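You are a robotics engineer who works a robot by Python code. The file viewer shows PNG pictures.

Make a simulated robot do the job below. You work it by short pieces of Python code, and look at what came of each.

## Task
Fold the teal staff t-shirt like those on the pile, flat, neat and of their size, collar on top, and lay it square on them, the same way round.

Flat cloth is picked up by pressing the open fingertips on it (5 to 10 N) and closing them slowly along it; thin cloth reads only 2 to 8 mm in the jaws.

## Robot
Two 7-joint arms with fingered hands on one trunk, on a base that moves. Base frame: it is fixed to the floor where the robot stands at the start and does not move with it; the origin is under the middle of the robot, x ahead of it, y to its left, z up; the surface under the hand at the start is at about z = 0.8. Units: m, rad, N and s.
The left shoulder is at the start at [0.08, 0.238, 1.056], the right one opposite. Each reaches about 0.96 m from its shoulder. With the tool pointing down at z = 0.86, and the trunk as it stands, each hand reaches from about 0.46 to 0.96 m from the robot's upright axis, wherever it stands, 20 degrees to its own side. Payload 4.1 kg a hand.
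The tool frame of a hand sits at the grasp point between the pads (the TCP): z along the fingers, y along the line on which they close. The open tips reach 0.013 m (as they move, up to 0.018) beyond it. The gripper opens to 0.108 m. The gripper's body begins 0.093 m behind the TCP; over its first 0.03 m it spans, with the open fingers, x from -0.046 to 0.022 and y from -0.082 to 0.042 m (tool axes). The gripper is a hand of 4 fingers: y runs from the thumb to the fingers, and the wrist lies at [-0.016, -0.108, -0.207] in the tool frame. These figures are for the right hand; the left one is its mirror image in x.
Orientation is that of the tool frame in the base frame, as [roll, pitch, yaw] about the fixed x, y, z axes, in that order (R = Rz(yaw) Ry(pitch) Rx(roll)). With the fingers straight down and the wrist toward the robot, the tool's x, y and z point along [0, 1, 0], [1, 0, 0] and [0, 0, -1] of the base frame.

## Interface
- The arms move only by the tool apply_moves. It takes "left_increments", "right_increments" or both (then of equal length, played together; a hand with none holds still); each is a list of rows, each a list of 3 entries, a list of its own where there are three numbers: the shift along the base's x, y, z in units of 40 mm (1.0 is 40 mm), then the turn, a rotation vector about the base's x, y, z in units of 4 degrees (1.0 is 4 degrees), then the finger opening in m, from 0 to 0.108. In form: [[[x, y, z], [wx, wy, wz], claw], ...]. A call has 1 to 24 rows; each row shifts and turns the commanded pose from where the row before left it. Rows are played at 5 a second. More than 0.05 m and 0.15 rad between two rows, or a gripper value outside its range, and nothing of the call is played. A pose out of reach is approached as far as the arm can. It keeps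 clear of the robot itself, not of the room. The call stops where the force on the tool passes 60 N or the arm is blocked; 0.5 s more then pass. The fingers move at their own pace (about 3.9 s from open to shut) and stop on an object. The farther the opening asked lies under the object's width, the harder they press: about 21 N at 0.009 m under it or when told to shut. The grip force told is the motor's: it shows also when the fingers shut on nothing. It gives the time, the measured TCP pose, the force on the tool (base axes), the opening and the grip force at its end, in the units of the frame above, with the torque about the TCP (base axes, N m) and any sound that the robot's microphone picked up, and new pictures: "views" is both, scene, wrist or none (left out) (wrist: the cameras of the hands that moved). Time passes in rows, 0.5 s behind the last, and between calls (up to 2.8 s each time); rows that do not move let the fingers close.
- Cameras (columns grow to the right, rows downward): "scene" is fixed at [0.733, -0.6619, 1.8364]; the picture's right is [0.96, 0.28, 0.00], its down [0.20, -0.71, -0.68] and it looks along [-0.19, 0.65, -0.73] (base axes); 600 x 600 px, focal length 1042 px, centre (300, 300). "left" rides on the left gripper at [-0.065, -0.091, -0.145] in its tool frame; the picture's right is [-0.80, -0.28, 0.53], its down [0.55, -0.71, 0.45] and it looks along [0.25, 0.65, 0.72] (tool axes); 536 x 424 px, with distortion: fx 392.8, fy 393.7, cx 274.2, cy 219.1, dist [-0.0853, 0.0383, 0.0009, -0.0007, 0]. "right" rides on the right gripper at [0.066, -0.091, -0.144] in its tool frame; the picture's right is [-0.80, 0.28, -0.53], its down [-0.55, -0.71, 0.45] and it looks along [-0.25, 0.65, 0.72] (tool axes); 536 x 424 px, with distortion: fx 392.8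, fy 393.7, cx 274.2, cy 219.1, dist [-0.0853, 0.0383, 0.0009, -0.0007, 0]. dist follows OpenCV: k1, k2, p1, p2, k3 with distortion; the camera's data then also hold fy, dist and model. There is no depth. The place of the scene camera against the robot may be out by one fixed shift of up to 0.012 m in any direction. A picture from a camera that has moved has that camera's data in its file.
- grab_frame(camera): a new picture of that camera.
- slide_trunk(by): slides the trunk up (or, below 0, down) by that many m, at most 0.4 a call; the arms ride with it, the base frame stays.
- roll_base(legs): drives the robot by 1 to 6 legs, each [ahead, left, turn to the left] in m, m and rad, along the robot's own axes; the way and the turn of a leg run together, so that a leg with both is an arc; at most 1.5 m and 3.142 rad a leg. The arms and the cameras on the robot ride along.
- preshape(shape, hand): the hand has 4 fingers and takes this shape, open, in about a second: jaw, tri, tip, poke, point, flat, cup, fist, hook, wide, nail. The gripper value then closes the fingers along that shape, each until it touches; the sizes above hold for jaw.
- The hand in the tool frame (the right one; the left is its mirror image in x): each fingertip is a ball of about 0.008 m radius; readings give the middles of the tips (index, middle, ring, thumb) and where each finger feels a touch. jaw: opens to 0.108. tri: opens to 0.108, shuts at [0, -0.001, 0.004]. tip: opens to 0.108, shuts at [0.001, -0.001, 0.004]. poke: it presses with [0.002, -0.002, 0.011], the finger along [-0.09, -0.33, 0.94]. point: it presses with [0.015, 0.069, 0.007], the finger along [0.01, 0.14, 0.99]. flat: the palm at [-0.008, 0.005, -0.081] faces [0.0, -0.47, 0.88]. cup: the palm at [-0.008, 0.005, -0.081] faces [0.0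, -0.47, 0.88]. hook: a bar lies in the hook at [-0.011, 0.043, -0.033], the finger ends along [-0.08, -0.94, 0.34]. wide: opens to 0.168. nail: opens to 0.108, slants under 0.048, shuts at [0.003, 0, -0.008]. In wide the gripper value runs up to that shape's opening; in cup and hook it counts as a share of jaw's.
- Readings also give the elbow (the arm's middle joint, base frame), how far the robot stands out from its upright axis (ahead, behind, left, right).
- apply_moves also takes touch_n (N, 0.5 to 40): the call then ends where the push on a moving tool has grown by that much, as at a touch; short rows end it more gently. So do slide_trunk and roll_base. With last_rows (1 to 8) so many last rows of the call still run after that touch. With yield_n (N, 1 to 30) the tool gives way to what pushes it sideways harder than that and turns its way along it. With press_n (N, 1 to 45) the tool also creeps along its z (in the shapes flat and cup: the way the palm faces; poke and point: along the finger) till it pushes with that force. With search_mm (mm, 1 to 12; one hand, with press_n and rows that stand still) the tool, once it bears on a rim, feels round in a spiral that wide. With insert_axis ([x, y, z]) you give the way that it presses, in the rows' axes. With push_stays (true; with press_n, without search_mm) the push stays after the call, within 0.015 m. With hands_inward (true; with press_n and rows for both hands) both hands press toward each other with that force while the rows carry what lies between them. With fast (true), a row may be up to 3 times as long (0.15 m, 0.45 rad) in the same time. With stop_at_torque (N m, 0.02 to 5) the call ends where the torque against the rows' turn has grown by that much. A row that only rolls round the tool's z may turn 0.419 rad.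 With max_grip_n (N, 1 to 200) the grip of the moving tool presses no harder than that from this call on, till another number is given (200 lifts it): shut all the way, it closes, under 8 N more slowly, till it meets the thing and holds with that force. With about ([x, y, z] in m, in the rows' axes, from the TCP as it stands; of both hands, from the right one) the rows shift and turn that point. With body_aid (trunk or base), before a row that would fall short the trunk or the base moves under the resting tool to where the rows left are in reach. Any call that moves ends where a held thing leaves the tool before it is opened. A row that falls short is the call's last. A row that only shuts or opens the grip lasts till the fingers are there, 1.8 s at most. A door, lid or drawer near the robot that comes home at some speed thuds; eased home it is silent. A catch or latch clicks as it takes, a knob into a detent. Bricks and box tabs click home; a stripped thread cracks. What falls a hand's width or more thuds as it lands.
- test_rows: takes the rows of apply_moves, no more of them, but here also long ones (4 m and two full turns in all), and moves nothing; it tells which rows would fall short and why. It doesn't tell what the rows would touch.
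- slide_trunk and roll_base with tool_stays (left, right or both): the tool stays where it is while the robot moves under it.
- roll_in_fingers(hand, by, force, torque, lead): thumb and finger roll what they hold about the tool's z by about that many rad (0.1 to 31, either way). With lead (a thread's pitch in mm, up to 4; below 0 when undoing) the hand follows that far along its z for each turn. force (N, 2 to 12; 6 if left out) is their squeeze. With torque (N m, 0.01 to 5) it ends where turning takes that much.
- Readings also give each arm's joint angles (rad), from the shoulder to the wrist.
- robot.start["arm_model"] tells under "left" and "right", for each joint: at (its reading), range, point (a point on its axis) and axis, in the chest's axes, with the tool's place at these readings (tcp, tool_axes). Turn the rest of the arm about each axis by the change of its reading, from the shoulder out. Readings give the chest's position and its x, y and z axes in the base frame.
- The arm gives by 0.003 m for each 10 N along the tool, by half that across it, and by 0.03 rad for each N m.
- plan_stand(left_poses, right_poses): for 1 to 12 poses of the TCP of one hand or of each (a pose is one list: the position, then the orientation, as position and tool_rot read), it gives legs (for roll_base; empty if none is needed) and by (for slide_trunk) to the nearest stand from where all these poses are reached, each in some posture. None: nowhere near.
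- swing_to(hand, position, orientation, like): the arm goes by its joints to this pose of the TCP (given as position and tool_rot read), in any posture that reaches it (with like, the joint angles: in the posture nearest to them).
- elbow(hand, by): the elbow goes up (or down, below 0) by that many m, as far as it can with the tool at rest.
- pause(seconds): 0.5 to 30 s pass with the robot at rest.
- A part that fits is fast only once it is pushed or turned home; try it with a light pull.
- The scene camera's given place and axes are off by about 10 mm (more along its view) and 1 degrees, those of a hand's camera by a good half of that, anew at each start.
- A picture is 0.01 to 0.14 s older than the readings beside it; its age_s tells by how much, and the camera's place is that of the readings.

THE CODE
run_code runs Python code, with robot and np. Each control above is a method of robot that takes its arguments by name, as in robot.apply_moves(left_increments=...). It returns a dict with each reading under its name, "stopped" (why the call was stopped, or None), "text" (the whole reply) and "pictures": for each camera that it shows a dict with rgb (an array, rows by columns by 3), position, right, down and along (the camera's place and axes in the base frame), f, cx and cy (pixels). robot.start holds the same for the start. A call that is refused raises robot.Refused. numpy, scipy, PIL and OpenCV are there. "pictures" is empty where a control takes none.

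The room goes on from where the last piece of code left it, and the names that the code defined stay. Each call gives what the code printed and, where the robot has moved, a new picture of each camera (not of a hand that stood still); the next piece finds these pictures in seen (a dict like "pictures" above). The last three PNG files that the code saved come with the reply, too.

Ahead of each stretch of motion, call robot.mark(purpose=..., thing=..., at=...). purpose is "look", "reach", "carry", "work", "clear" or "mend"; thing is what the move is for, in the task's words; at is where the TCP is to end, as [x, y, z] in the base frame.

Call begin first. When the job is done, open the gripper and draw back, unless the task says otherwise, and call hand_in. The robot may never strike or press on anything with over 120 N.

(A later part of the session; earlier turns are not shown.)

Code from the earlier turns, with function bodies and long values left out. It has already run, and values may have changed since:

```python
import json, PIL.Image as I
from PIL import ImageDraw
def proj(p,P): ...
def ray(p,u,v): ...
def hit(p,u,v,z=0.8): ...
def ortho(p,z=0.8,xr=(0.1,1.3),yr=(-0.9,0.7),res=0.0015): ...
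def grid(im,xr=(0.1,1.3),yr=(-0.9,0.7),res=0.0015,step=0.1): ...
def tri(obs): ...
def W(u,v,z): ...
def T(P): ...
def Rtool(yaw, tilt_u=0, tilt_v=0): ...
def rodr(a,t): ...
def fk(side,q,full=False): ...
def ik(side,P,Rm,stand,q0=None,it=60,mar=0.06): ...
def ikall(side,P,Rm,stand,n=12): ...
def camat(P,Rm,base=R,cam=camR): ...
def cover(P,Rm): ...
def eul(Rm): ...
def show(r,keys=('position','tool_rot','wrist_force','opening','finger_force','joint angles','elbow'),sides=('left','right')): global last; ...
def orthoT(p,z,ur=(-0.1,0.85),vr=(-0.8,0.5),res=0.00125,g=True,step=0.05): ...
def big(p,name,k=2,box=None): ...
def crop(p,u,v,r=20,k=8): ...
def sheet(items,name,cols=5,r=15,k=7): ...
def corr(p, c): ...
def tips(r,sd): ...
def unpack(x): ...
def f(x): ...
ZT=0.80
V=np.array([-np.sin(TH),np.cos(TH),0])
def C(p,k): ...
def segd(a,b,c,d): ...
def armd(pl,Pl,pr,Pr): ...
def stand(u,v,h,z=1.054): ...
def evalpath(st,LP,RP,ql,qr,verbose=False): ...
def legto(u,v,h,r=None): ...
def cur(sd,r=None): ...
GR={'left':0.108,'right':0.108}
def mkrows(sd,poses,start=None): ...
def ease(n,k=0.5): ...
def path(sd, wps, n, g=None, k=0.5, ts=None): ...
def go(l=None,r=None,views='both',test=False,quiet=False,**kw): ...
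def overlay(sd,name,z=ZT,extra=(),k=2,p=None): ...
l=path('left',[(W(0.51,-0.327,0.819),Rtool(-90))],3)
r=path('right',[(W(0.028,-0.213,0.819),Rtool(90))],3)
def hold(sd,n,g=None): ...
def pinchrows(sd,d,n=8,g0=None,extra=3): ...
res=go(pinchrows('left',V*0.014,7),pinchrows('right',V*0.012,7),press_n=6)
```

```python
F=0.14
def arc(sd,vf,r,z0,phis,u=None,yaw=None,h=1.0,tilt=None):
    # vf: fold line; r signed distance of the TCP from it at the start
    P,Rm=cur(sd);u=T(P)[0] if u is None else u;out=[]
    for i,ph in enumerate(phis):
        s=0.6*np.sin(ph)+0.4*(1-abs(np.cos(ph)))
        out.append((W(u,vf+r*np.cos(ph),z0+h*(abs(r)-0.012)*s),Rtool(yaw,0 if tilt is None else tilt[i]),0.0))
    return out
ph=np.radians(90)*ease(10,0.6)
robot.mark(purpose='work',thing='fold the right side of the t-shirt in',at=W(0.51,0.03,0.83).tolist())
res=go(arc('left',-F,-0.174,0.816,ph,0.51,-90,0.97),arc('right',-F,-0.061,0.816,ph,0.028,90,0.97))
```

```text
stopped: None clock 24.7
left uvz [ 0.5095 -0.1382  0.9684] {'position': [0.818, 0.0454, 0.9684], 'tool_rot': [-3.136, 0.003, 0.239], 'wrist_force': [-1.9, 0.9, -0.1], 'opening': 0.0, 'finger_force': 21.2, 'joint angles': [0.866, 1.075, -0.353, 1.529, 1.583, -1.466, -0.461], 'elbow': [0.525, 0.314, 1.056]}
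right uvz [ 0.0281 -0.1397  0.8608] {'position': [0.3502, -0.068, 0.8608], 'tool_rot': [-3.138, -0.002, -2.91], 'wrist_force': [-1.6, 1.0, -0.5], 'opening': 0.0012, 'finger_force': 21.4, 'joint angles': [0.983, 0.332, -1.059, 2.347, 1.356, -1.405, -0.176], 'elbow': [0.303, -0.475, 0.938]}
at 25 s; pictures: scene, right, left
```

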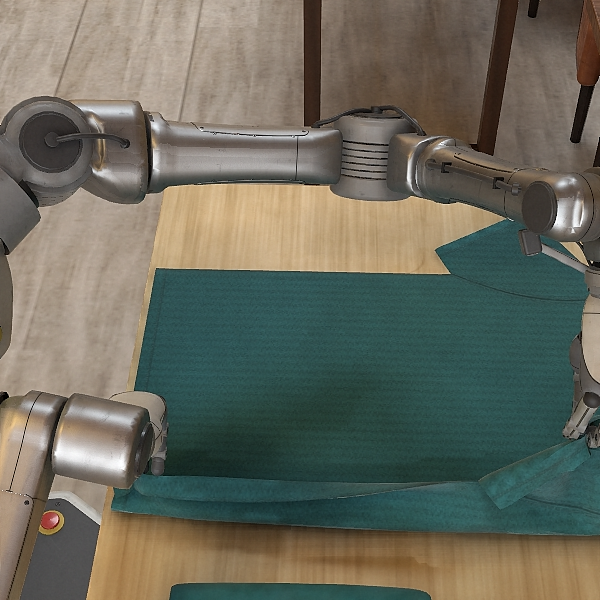

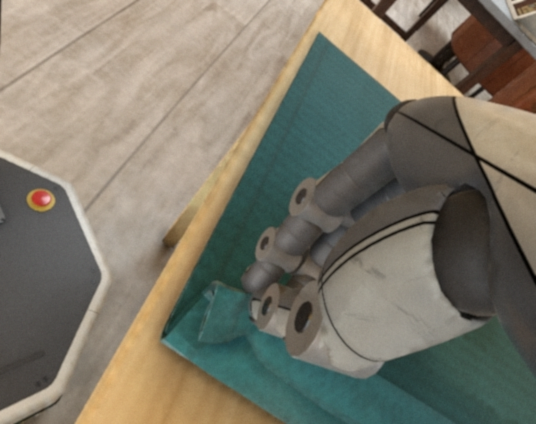

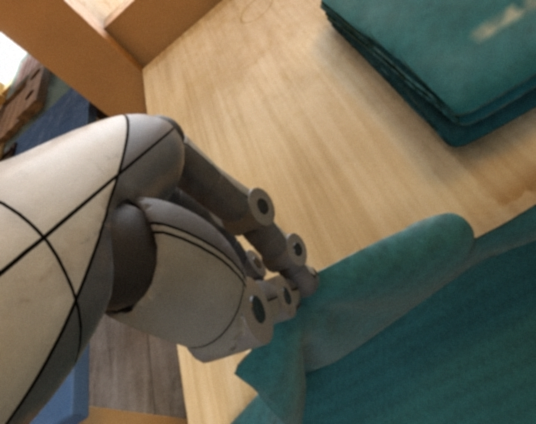

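```python
ph=np.radians(90+90*ease(11,0.6))
res=go(arc('left',-F,-0.170,0.824,ph,0.51,-90,0.92),arc('right',-F,-0.060,0.822,ph,0.028,90,0.85))
```

```text
stopped: None clock 29.4
left uvz [0.5101 0.0304 0.8237] {'position': [0.7794, 0.2095, 0.8237], 'tool_rot': [-3.14, -0.002, 0.23], 'wrist_force': [-0.3, -0.9, -0.4], 'opening': 0.0, 'finger_force': 21.1, 'joint angles': [0.396, 1.203, -0.182, 1.517, 1.7, -1.309, -0.836], 'elbow': [0.435, 0.407, 1.012]}
right uvz [ 0.0278 -0.0796  0.8215] {'position': [0.3359, -0.0096, 0.8215], 'tool_rot': [-3.14, 0.005, -2.909], 'wrist_force': [-1.4, 1.8, 0.3], 'opening': 0.0, 'finger_force': 20.6, 'joint angles': [0.937, 0.197, -1.203, 2.276, 1.175, -1.375, -0.138], 'elbow': [0.305, -0.426, 0.907]}
at 30 s; pictures: scene, right, left
```

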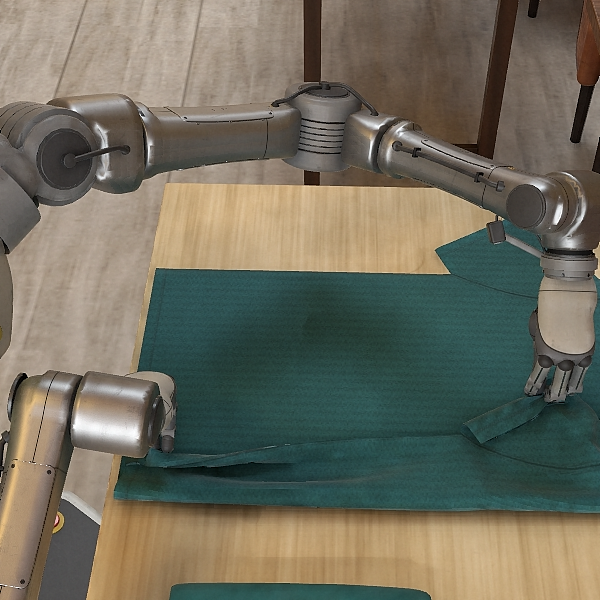

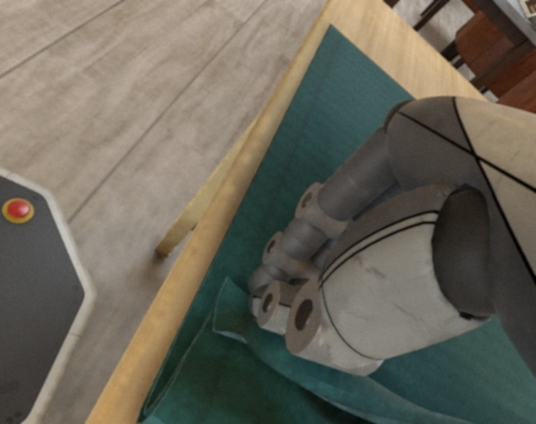

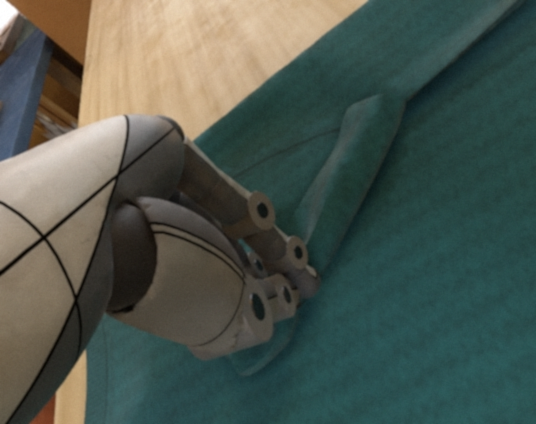

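```python
orthoT(C(seen['scene'],'s'),ZT+0.008,(-0.05,0.75),(-0.35,0.45),0.0008).save('sc.png')
orthoT(C(seen['left'],'l'),ZT+0.008,(-0.05,0.75),(-0.35,0.45),0.0008).save('l.png')
big(seen['scene'],'s.png',3,(90,360,600,560))
```

```text
at 30 s; pictures: sc.png, l.png, s.png
```

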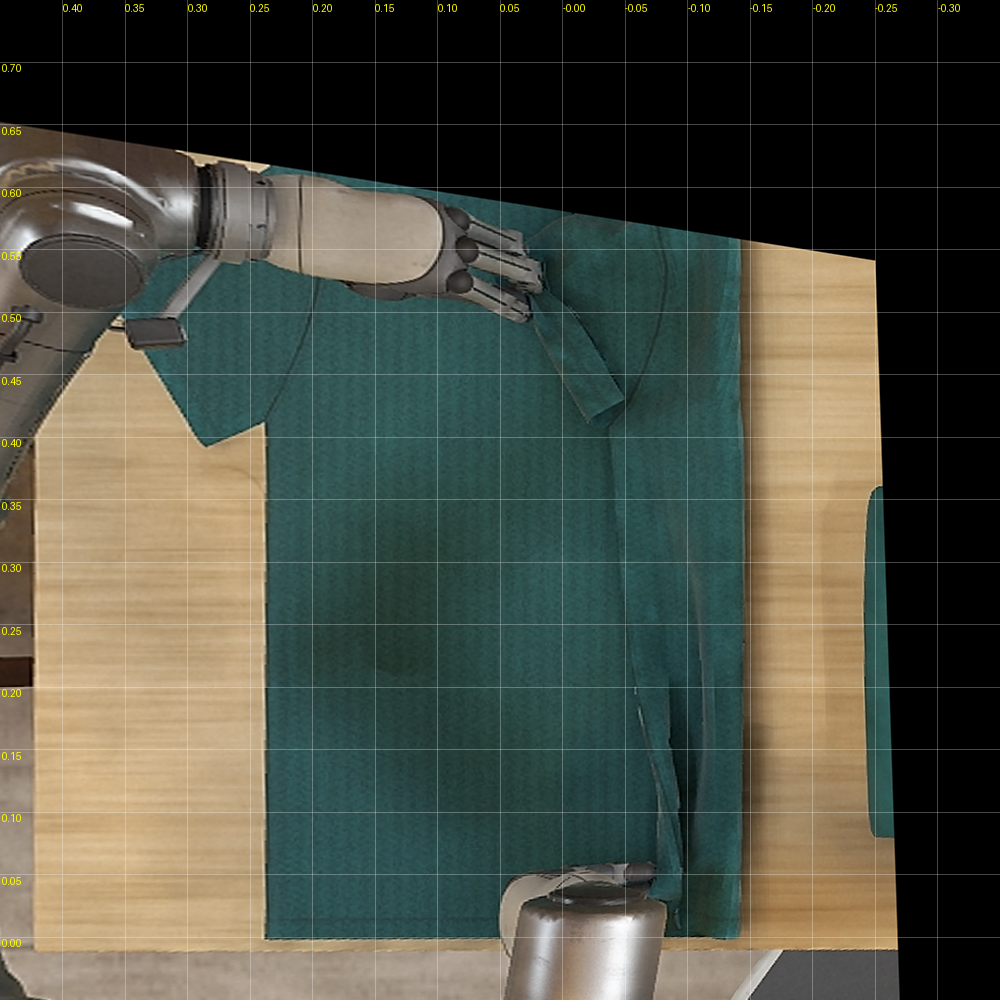

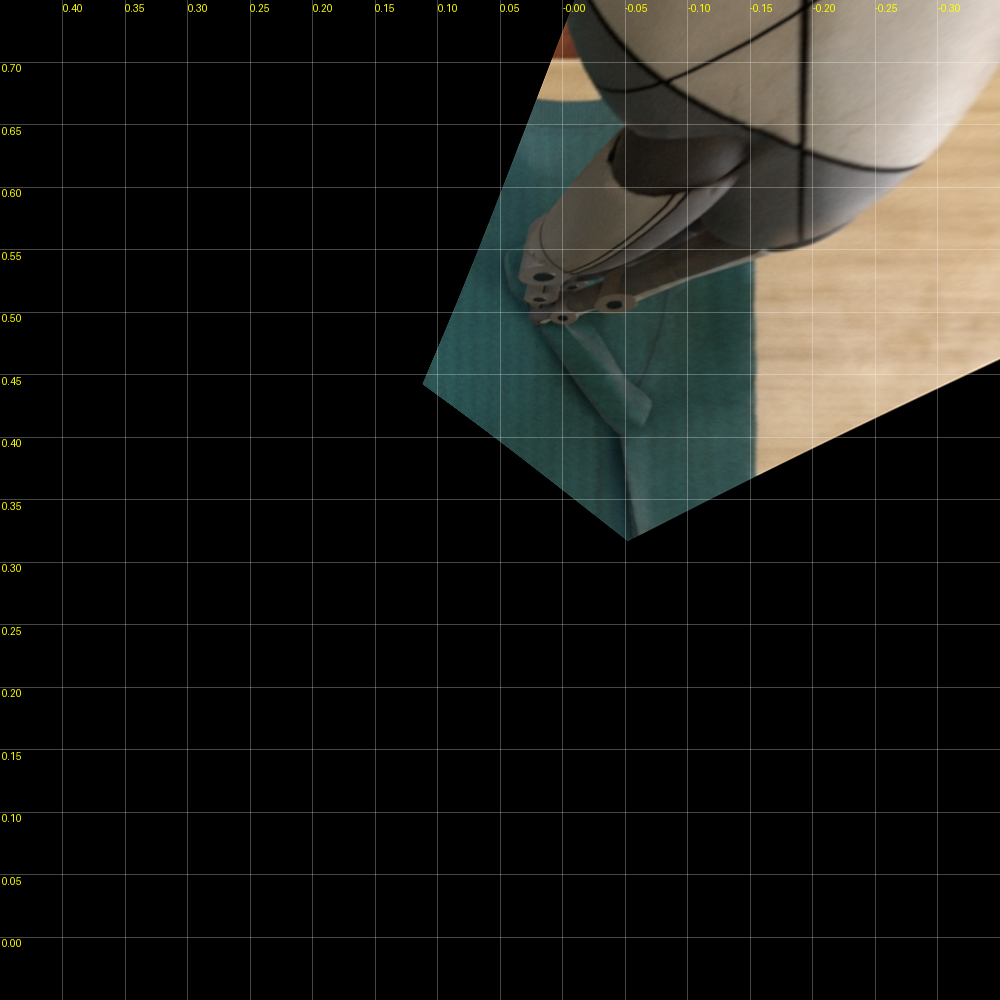

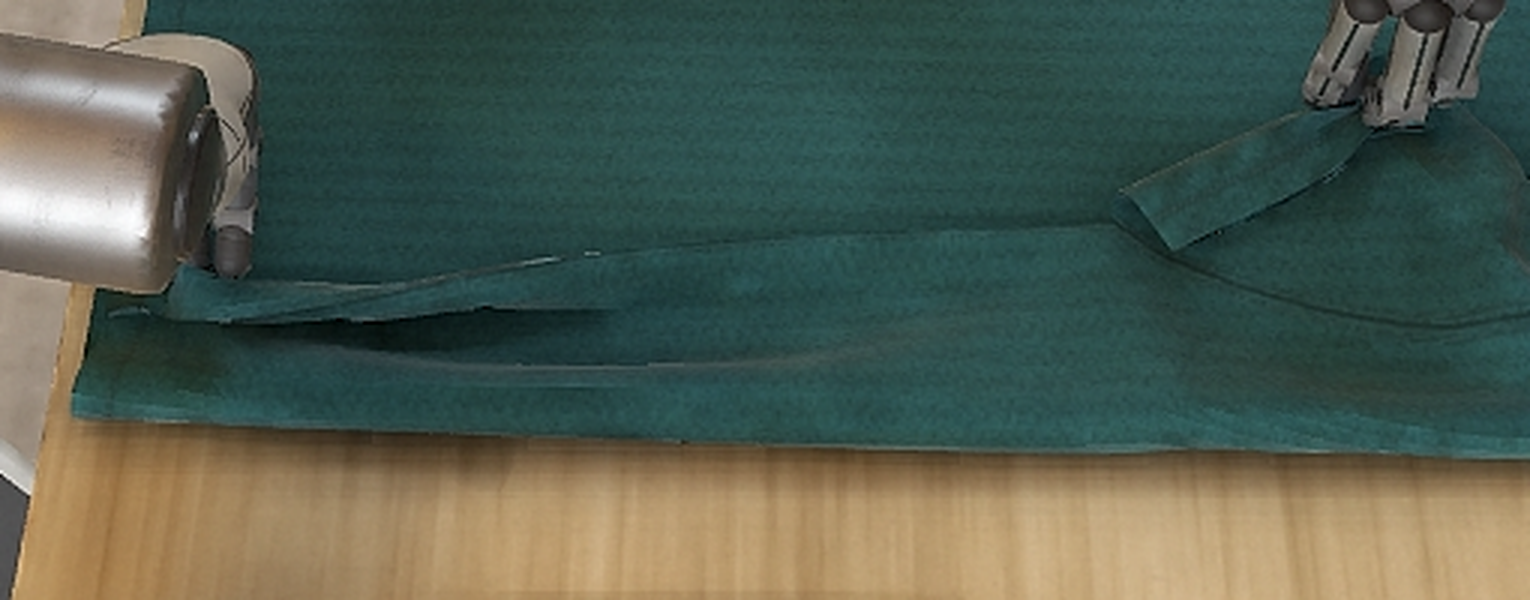

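```python
def seq(sd,u,yaw,items): return [(W(u,v,z),Rtool(yaw),g) for v,z,g in items]
l=seq('left',0.51,-90,[(0.036,.824,0),(0.042,.824,0),(0.044,.824,0.008),(0.047,.824,0.014),(0.05,.824,0.02),(0.053,.823,0.026),(0.057,.822,0.032),(0.062,.822,0.036),(0.068,.822,0.036)])
r=seq('right',0.028,90,[(-0.075,.822,0),(-0.07,.822,0),(-0.068,.822,0.008),(-0.065,.822,0.014),(-0.062,.822,0.02),(-0.059,.822,0.026),(-0.055,.822,0.032),(-0.05,.822,0.036),(-0.044,.822,0.036)])
res=go(l,r)
big(seen['scene'] if 0 else res['pictures']['scene'],'s.png',3,(90,360,600,560))
```

```text
stopped: None clock 31.8
left uvz [0.5097 0.0676 0.8225] {'position': [0.7703, 0.2456, 0.8225], 'tool_rot': [3.142, 0.0, 0.239], 'wrist_force': [-1.1, 0.2, -0.5], 'opening': 0.0309, 'finger_force': 0.1, 'joint angles': [0.33, 1.239, -0.127, 1.496, 1.745, -1.318, -0.895], 'elbow': [0.42, 0.422, 1.018]}
right uvz [ 0.0278 -0.0439  0.8222] {'position': [0.3276, 0.0251, 0.8222], 'tool_rot': [3.142, -0.002, -2.906], 'wrist_force': [-0.8, 0.9, 0.6], 'opening': 0.0333, 'finger_force': 0.1, 'joint angles': [0.953, 0.112, -1.237, 2.232, 1.138, -1.372, -0.091], 'elbow': [0.315, -0.394, 0.906]}
at 32 s; pictures: scene, right, left, s.png
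```

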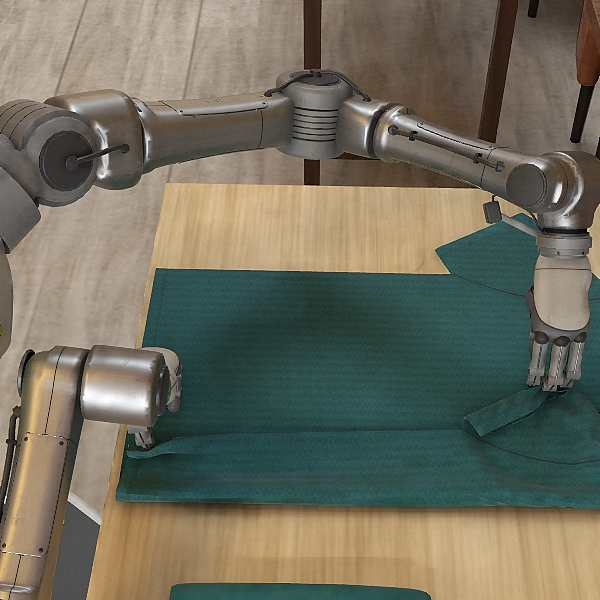

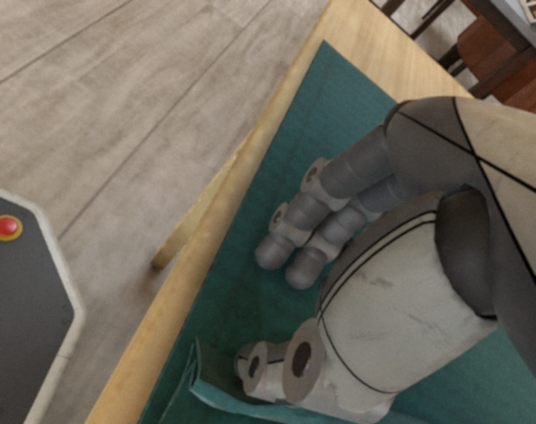

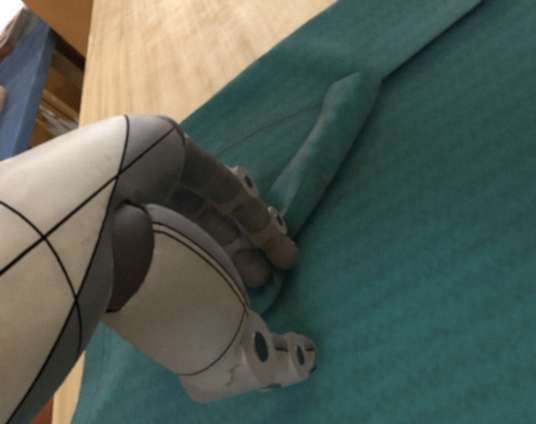

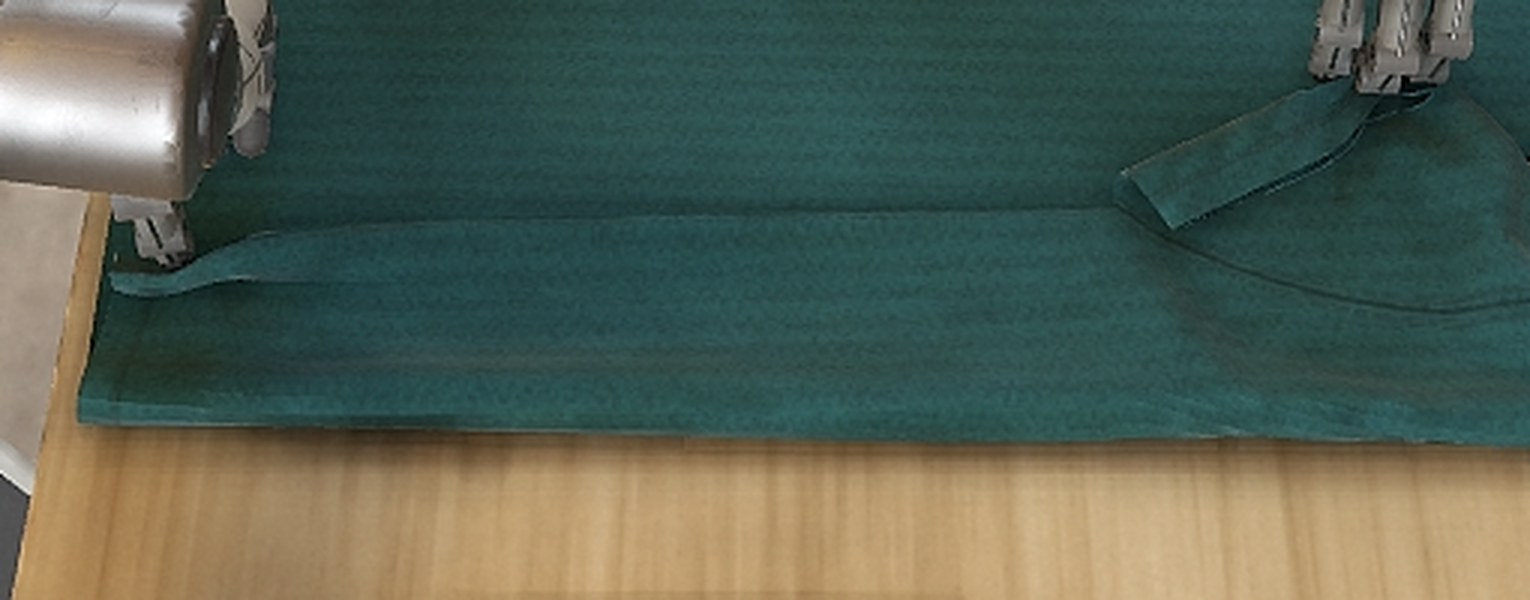

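```python
l=path('left',[(W(0.497,0.092,0.820),Rtool(-90)),(W(0.485,0.118,0.820),Rtool(-90)),(W(0.48,0.135,0.835),Rtool(-90))],10,0.036,k=0.2)
r=path('right',[(W(0.026,-0.022,0.820),Rtool(90)),(W(0.026,0.0,0.820),Rtool(90)),(W(0.028,0.015,0.835),Rtool(90))],10,0.036,k=0.2)
res=go(l,r)
big(res['pictures']['scene'],'s.png',3,(90,330,600,560))
```

```text
stopped: None clock 34.2
left uvz [0.48   0.1343 0.8344] {'position': [0.7259, 0.3036, 0.8344], 'tool_rot': [-3.142, -0.002, 0.23], 'wrist_force': [0.1, 1.0, -1.7], 'opening': 0.0318, 'finger_force': 0.1, 'joint angles': [0.098, 1.349, 0.03, 1.562, 1.871, -1.306, -0.976], 'elbow': [0.373, 0.462, 1.045]}
right uvz [0.0279 0.0147 0.8354] {'position': [0.3141, 0.0821, 0.8354], 'tool_rot': [3.142, -0.002, -2.906], 'wrist_force': [0.1, -0.2, -1.4], 'opening': 0.0336, 'finger_force': 0.1, 'joint angles': [1.012, -0.028, -1.279, 2.161, 1.096, -1.36, 0.005], 'elbow': [0.334, -0.34, 0.918]}
at 34 s; pictures: scene, right, left, s.png
```

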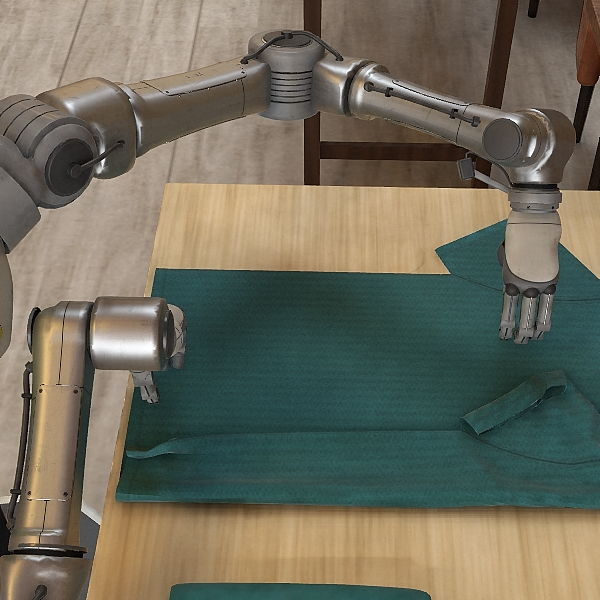

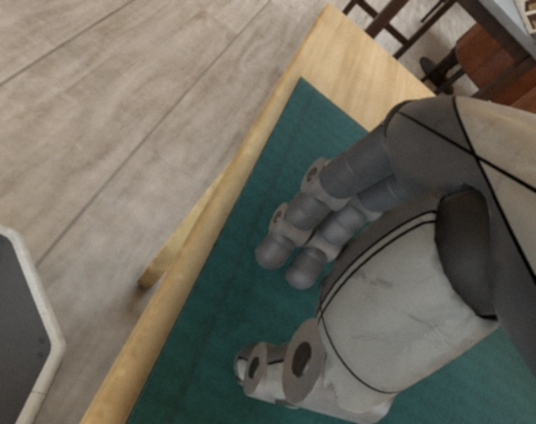

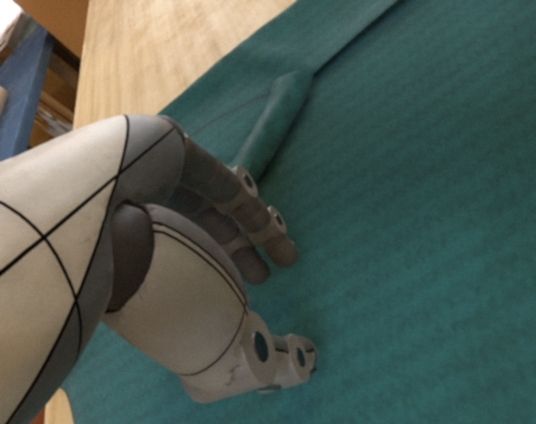

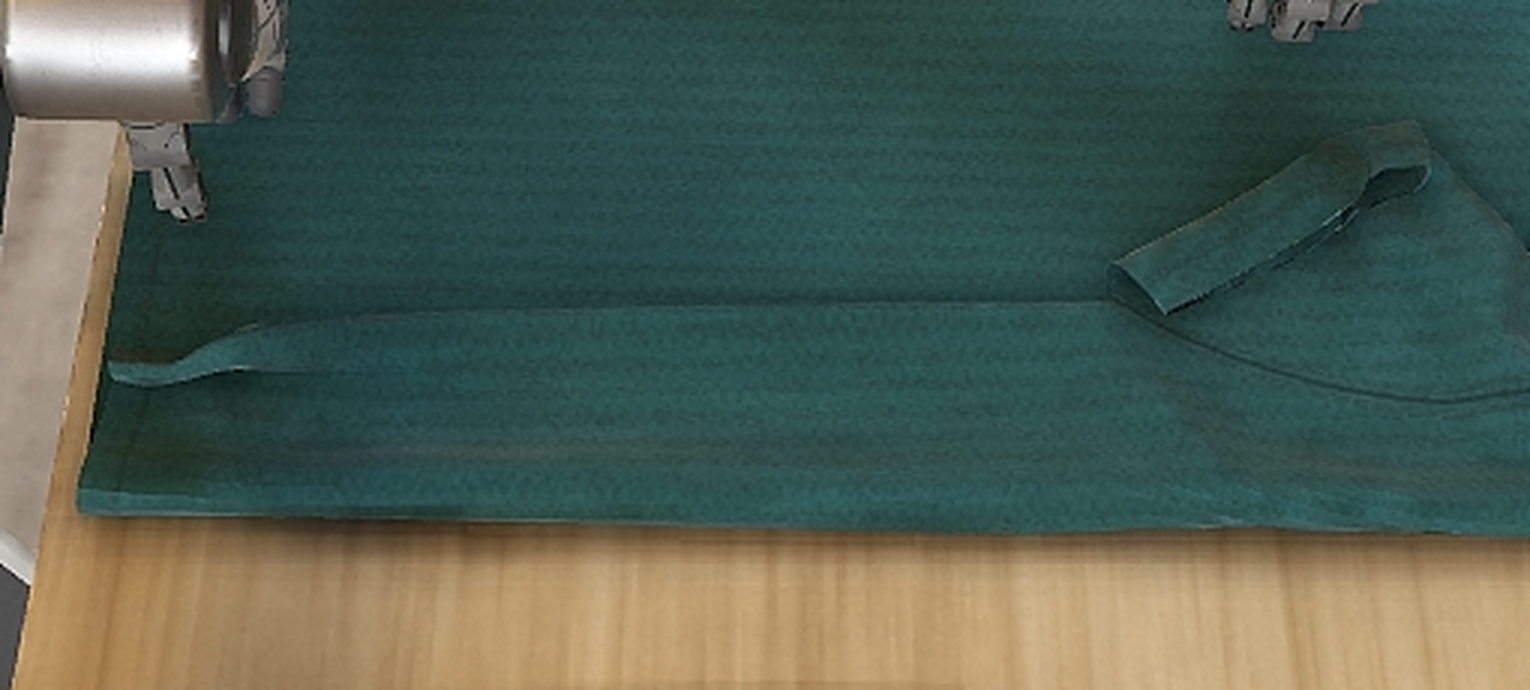

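```python
Ls=C(seen['left'],'l');Ss=C(seen['scene'],'s')
def enh(p,name,k,box,gain=2.2):
    a=p['rgb'][box[1]:box[3],box[0]:box[2]].astype(float);g=a[...,1];m=np.median(g)
    a=np.clip((a-np.median(a.reshape(-1,3),0))*gain+[90,130,130],0,255).astype(np.uint8)
    I.fromarray(a).resize((a.shape[1]*k,a.shape[0]*k),I.BICUBIC).save(name)
enh(Ls,'l.png',6,(200,20,380,200));enh(Ss,'s.png',7,(440,350,600,470));enh(Ss,'h.png',8,(105,410,235,510))
for a,b in(((477.7,434.5),(272,78)),((461,418),(305,71)),((460.5,430),(314,75))):
    X,e=tri([(Ss,*a),(Ls,*b)]);print(np.round(T(X),4),e)
```

```text
[ 0.4282 -0.0453  0.8198] [array([ 1., -0.]), array([ 1.4, -0.8])]
[ 0.4075 -0.0227  0.8217] [array([-0.7, -0. ]), array([-1. ,  0.6])]
[ 0.4055 -0.0311  0.8088] [array([-2.4, -0.1]), array([-3.4,  2.1])]
at 34 s; pictures: l.png, s.png, h.png
```

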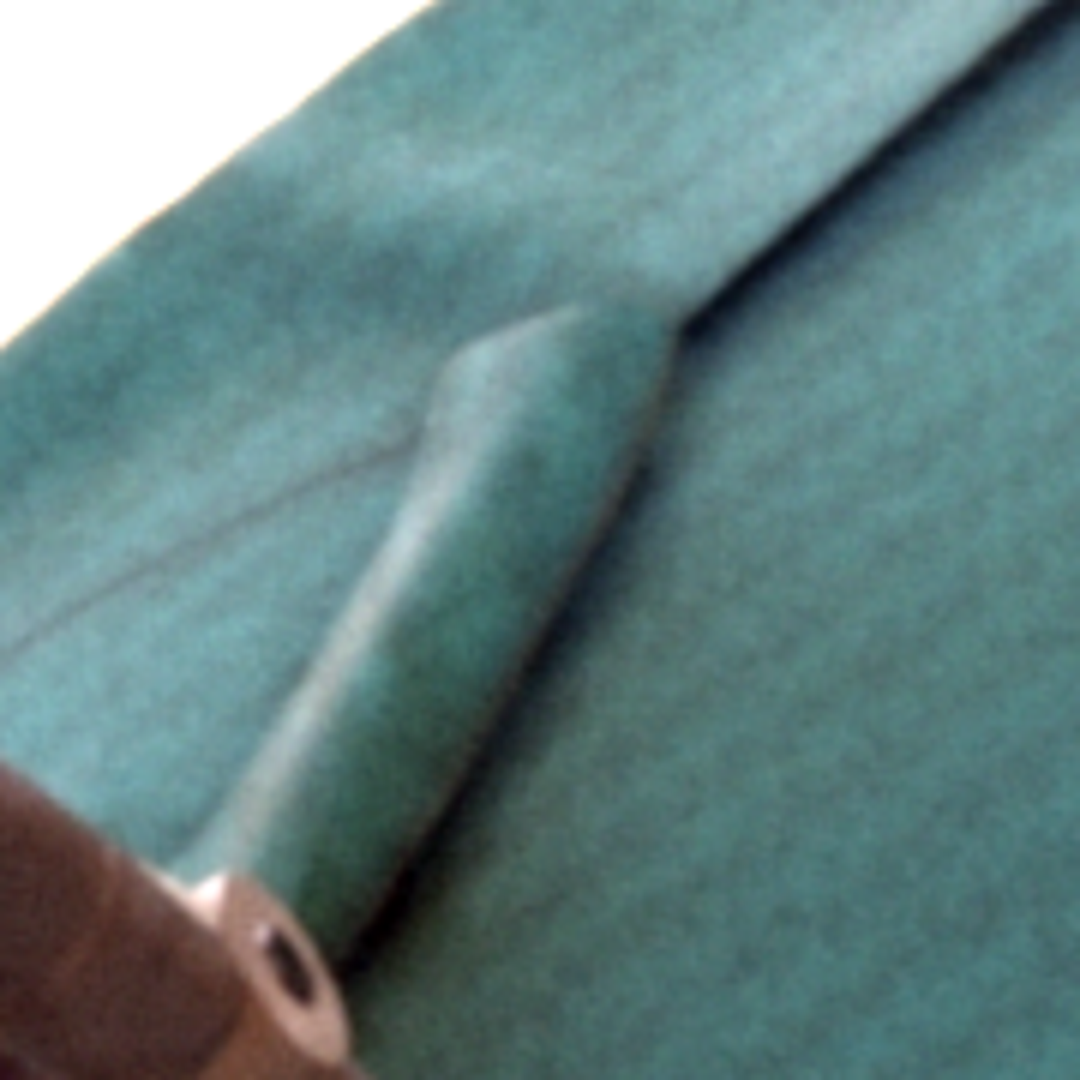

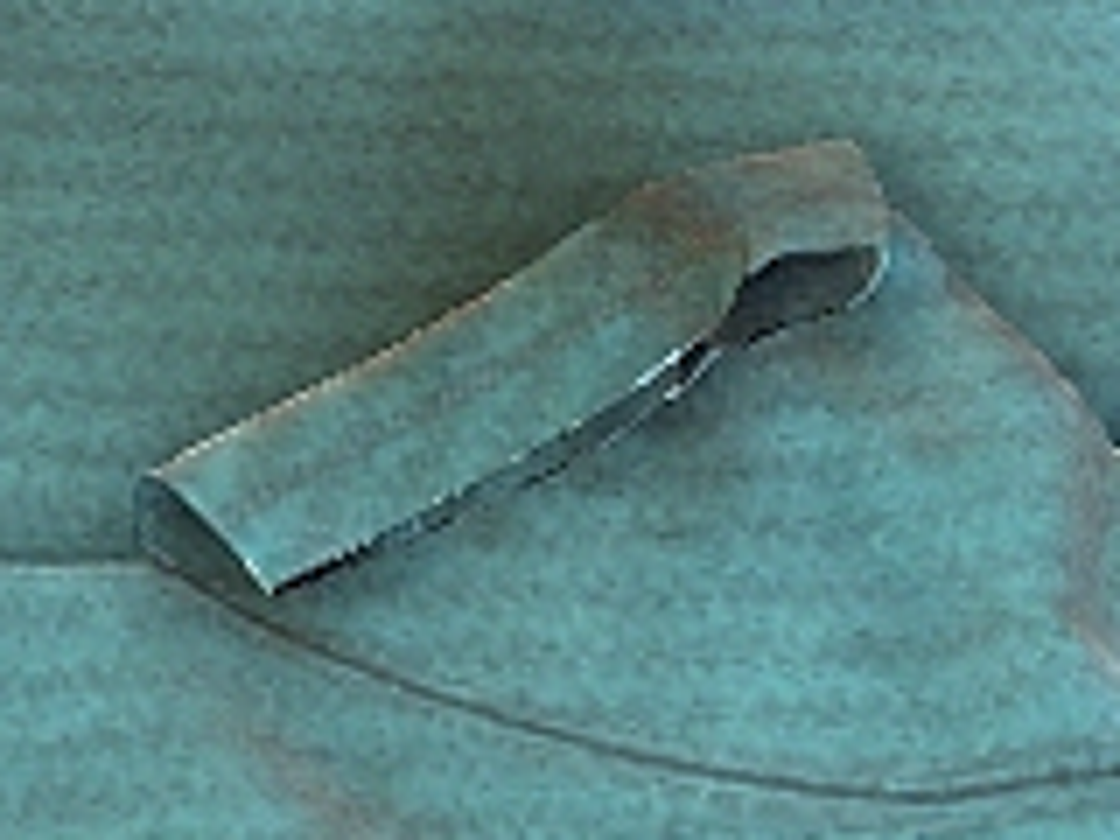

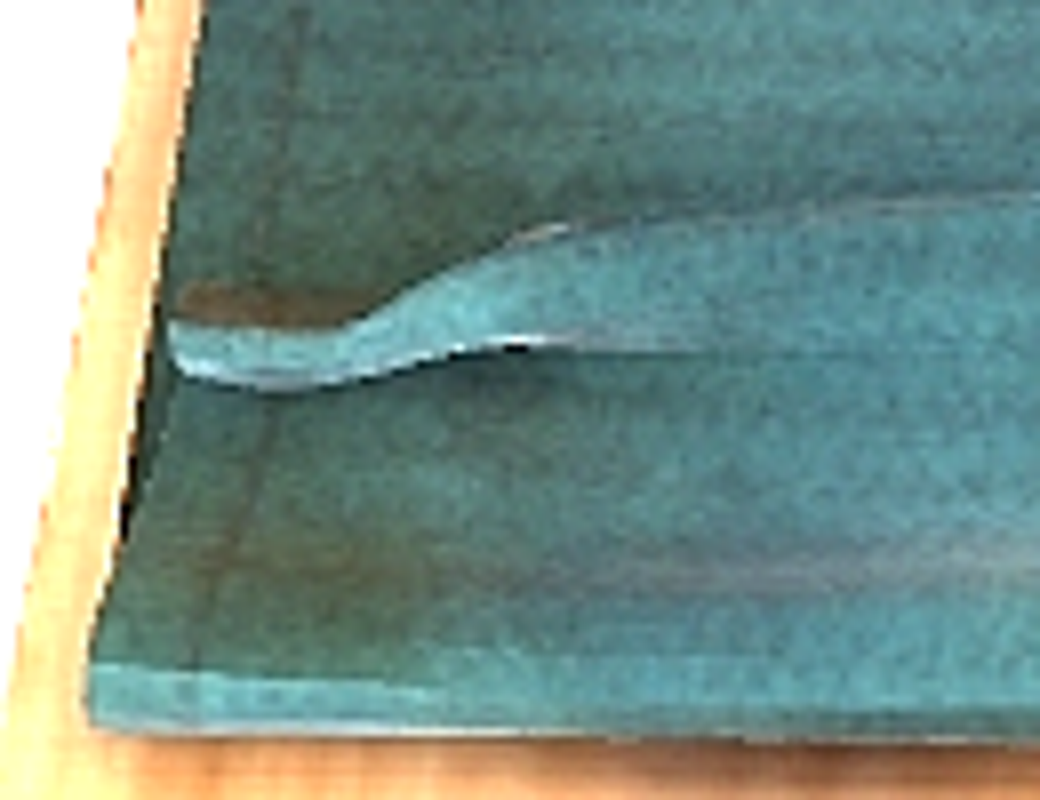

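```python
robot.mark(purpose='work',thing='smooth the turned-back cuff and hem corner',at=W(0.44,0.075,0.83).tolist())
d=np.array([-0.53,0.85]);lip=np.array([0.487,-0.006])
def lp(s,z,yaw=-60): return (W(*(lip+d*s),z),Rtool(yaw))
def rp(s,z): return (W(0.022,-0.078+s,z),Rtool(90))
l=path('left',[lp(0.03,0.862,-72),lp(-0.035,0.85),lp(-0.045,0.822)],10,0.014)
r=path('right',[rp(0.025,0.86),rp(-0.025,0.848),rp(-0.034,0.822)],10,0.014)
go(l,r,views='none',quiet=True)
l=path('left',[lp(-0.012,0.821),lp(0.025,0.831),lp(0.065,0.826),lp(0.095,0.835)],14,0.014,k=0.3)
r=path('right',[rp(-0.012,0.821),rp(0.018,0.828),rp(0.05,0.824),rp(0.08,0.835)],14,0.014,k=0.3)
res=go(l,r)
big(res['pictures']['scene'],'s.png',3,(90,330,600,560))
```

```text
stopped None
stopped: None clock 39.9
left uvz [0.4368 0.074  0.8359] {'position': [0.698, 0.2349, 0.8359], 'tool_rot': [3.138, -0.002, 0.752], 'wrist_force': [0.1, 1.8, -2.1], 'opening': 0.0126, 'finger_force': 0.0, 'joint angles': [-0.152, 1.426, 0.031, 2.014, 1.419, -0.878, -0.047], 'elbow': [0.33, 0.487, 1.067]}
right uvz [0.0221 0.0024 0.8358] {'position': [0.3113, 0.0688, 0.8358], 'tool_rot': [3.14, 0.0, -2.906], 'wrist_force': [-1.9, -0.1, -0.2], 'opening': 0.0141, 'finger_force': 0.1, 'joint angles': [0.988, 0.0, -1.267, 2.197, 1.096, -1.379, -0.003], 'elbow': [0.328, -0.351, 0.911]}
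at 40 s; pictures: scene, right, left, s.png
```

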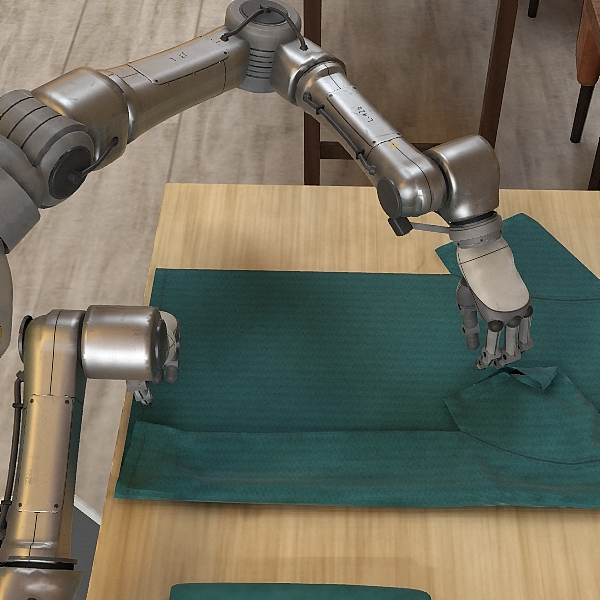

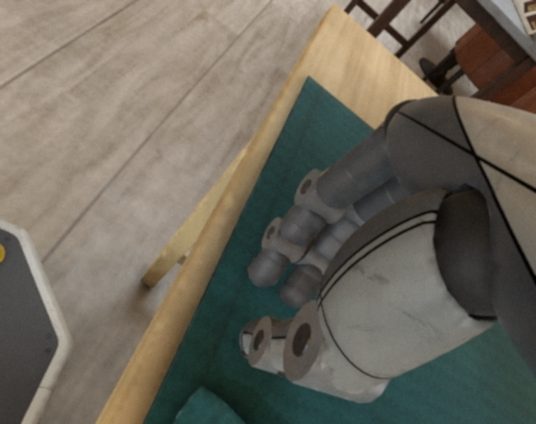

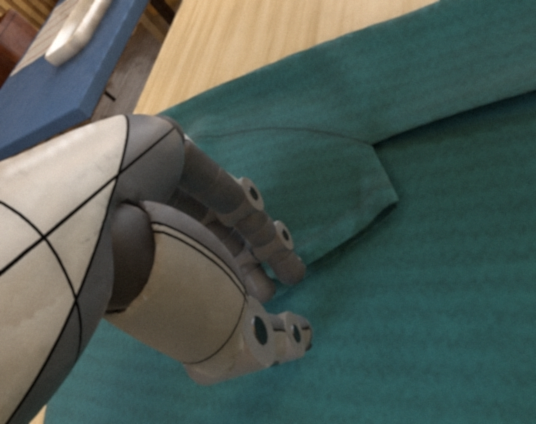

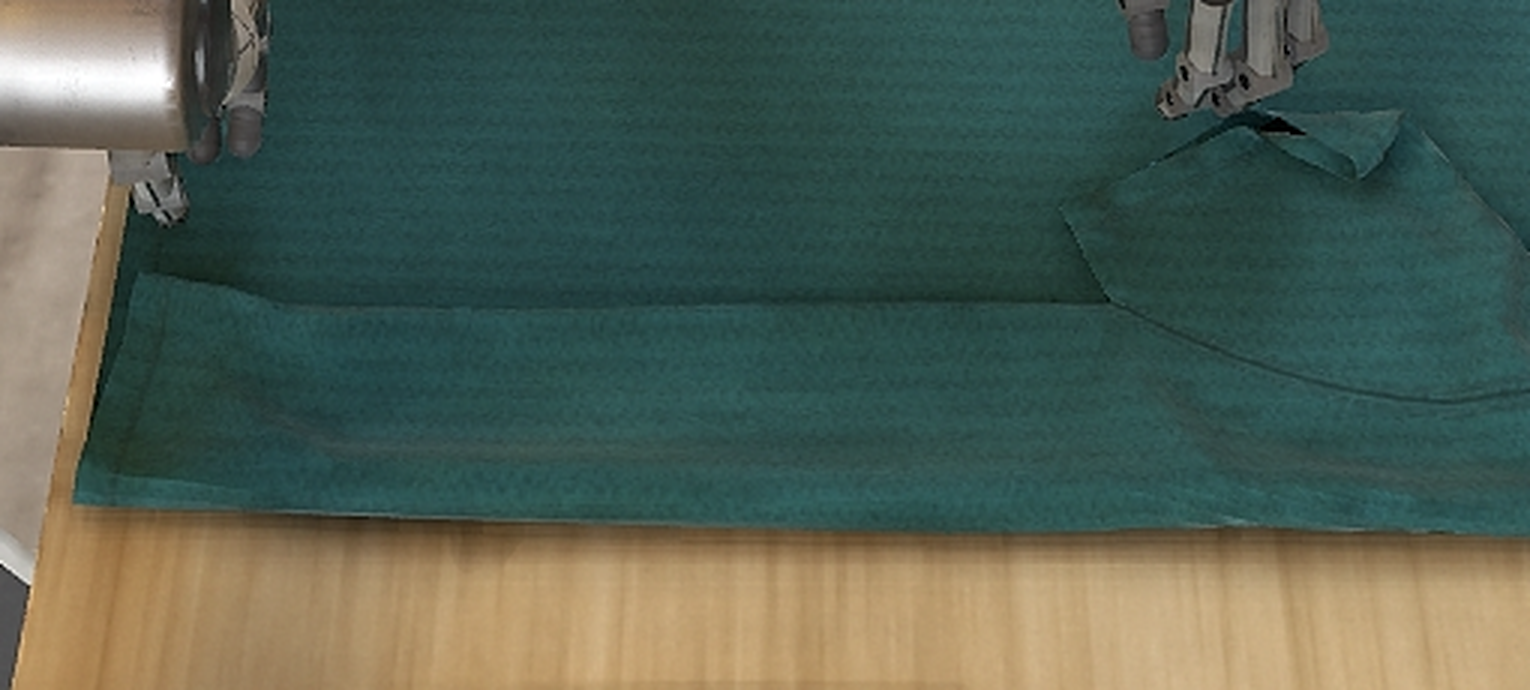

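```python
Ss=C(seen['scene'],'s');Rs=C(seen['right'],'r')
for px in((543,389),(557,367),(510,368),(444,399),(137,420),(115,497),(590,507)): print(px,np.round(T(hit(Ss,*px,0.818)),3))
print('leg foot',np.round(T(hit(Rs,148,285,0.0)),3),'base corners',[np.round(T(hit(Rs,*p,0.22)),2) for p in((17,232),(71,345))])
ql0=last['left_joint angles'];qr0=last['right_joint angles']
LP=[(W(0.51,v,z),Rtool(-90)) for v,z in((0.33,0.9),(0.33,0.815),(0.14,0.98),(-0.045,0.82),(-0.11,0.82))]
RP=[(W(0.028,v,z),Rtool(90)) for v,z in((0.22,0.87),(0.22,0.815),(0.14,0.87),(0.07,0.82),(0,0.82))]
for u,v,h in((-0.28,-0.05,-36),(-0.28,0.05,-36),(-0.29,0.12,-36),(-0.3,0.18,-36),(-0.29,0.12,-25),(-0.29,0.2,-25),(-0.28,0.1,-15)):
    print(u,v,h,[tuple(map(float,evalpath(stand(u,v,h,z),LP,RP,ql0,qr0))) for z in(1.124,1.2)])
evalpath(stand(-0.29,0.15,-30,1.124),LP,RP,ql0,qr0,True)
```

```text
(543, 389) [0.514 0.028 0.818]
(557, 367) [0.536 0.065 0.818]
(510, 368) [0.476 0.061 0.818]
(444, 399) [0.39  0.009 0.818]
(137, 420) [ 0.014 -0.035  0.818]
(115, 497) [ 0.004 -0.145  0.818]
(590, 507) [ 0.546 -0.141  0.818]
leg foot [ 0.033  0.363 -0.   ] base corners [array([-0.24,  0.22,  0.22]), array([-0.04,  0.09,  0.22])]
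-0.28 -0.05 -36 [(0.028, 0.093, 0.87), (0.088, 0.157, 0.69)]
-0.28 0.05 -36 [(0.0, 0.16, 1.21), (0.0, 0.194, 1.1)]
-0.29 0.12 -36 [(0.0, 0.21, 1.15), (0.0, 0.243, 1.02)]
-0.3 0.18 -36 [(0.0, 0.256, 0.86), (0.0, 0.289, 0.63)]
-0.29 0.12 -25 [(0.0, 0.243, 0.77), (0.001, 0.274, 0.36)]
-0.29 0.2 -25 [(0.025, 0.301, 0.57), (0.049, 0.318, 0.37)]
-0.28 0.1 -15 [(0.025, 0.25, 0.37), (0.031, 0.28, 0.36)]
[ 0.62  1.29 -0.31  1.34  1.87 -1.44 -0.97] 0.0 [0.2  0.54 1.07] | [ 1.03  0.02 -1.17  2.21  1.12 -1.42  0.08] 0.0 [-0.02 -0.19  0.93]
[ 0.54  1.21 -0.34  1.29  1.81 -1.35 -1.07] 0.0 [0.2  0.54 1.03] | [ 0.94  0.04 -1.28  2.16  1.03 -1.35  0.  ] 0.0 [-0.05 -0.2   0.9 ]
[ 0.97  1.09 -0.48  1.41  1.7  -1.46 -0.61] 0.0 [0.26 0.44 1.08] | [ 0.99  0.22 -1.1   2.32  1.23 -1.42 -0.01] 0.0 [-0.05 -0.26  0.93]
[ 1.04  0.66 -0.68  1.09  1.45 -1.2  -0.65] 0.0 [0.26 0.29 1.01] | [ 0.87  0.41 -1.1   2.34  1.25 -1.36 -0.21] 0.0 [-0.11 -0.32  0.91]
[ 1.16  0.51 -0.72  0.85  1.43 -1.17 -0.7 ] 0.0 [0.26 0.21 1.03] | [ 0.85  0.58 -1.01  2.36  1.38 -1.34 -0.35] 0.0 [-0.16 -0.37  0.93]
at 40 s; pictures: none, as the robot has not moved
```

```python
robot.mark(purpose='work',thing='smooth the tip of the sleeve',at=W(0.515,0.135,0.85).tolist())
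def lp(v,z,u=0.513,yaw=-85): return (W(u,v,z),Rtool(yaw))
l=path('left',[lp(0.04,0.862,0.47,-72),lp(-0.005,0.85,0.508),lp(-0.012,0.822)],9,0.014)
r=path('right',[(W(0.026,0.02,0.865),Rtool(90))],9,0.028)
go(l,r,views='none',quiet=True)
l=path('left',[lp(0.018,0.821),lp(0.055,0.831),lp(0.095,0.826),lp(0.125,0.828),lp(0.15,0.865,0.51,-90)],16,0.014,k=0.3)
res=go(l)
big(res['pictures']['scene'],'s.png',3,(90,300,600,560))
```

```text
stopped None
stopped: None clock 45.8
left uvz [0.5094 0.1505 0.8649] {'position': [0.7508, 0.3262, 0.8649], 'tool_rot': [3.14, -0.002, 0.236], 'wrist_force': [-0.3, 0.9, 0.1], 'opening': 0.0126, 'finger_force': 0.0, 'joint angles': [0.223, 1.4, -0.045, 1.419, 1.934, -1.367, -1.04], 'elbow': [0.394, 0.454, 1.068]}
right uvz [0.0264 0.0201 0.8647] {'position': [0.3113, 0.087, 0.8647], 'tool_rot': [3.138, 0.0, -2.906], 'wrist_force': [-1.6, 0.9, -0.8], 'opening': 0.0267, 'finger_force': 0.0, 'joint angles': [1.152, -0.012, -1.269, 2.185, 1.161, -1.283, 0.094], 'elbow': [0.361, -0.342, 0.963]}
at 46 s; pictures: scene, right, left, s.png
```

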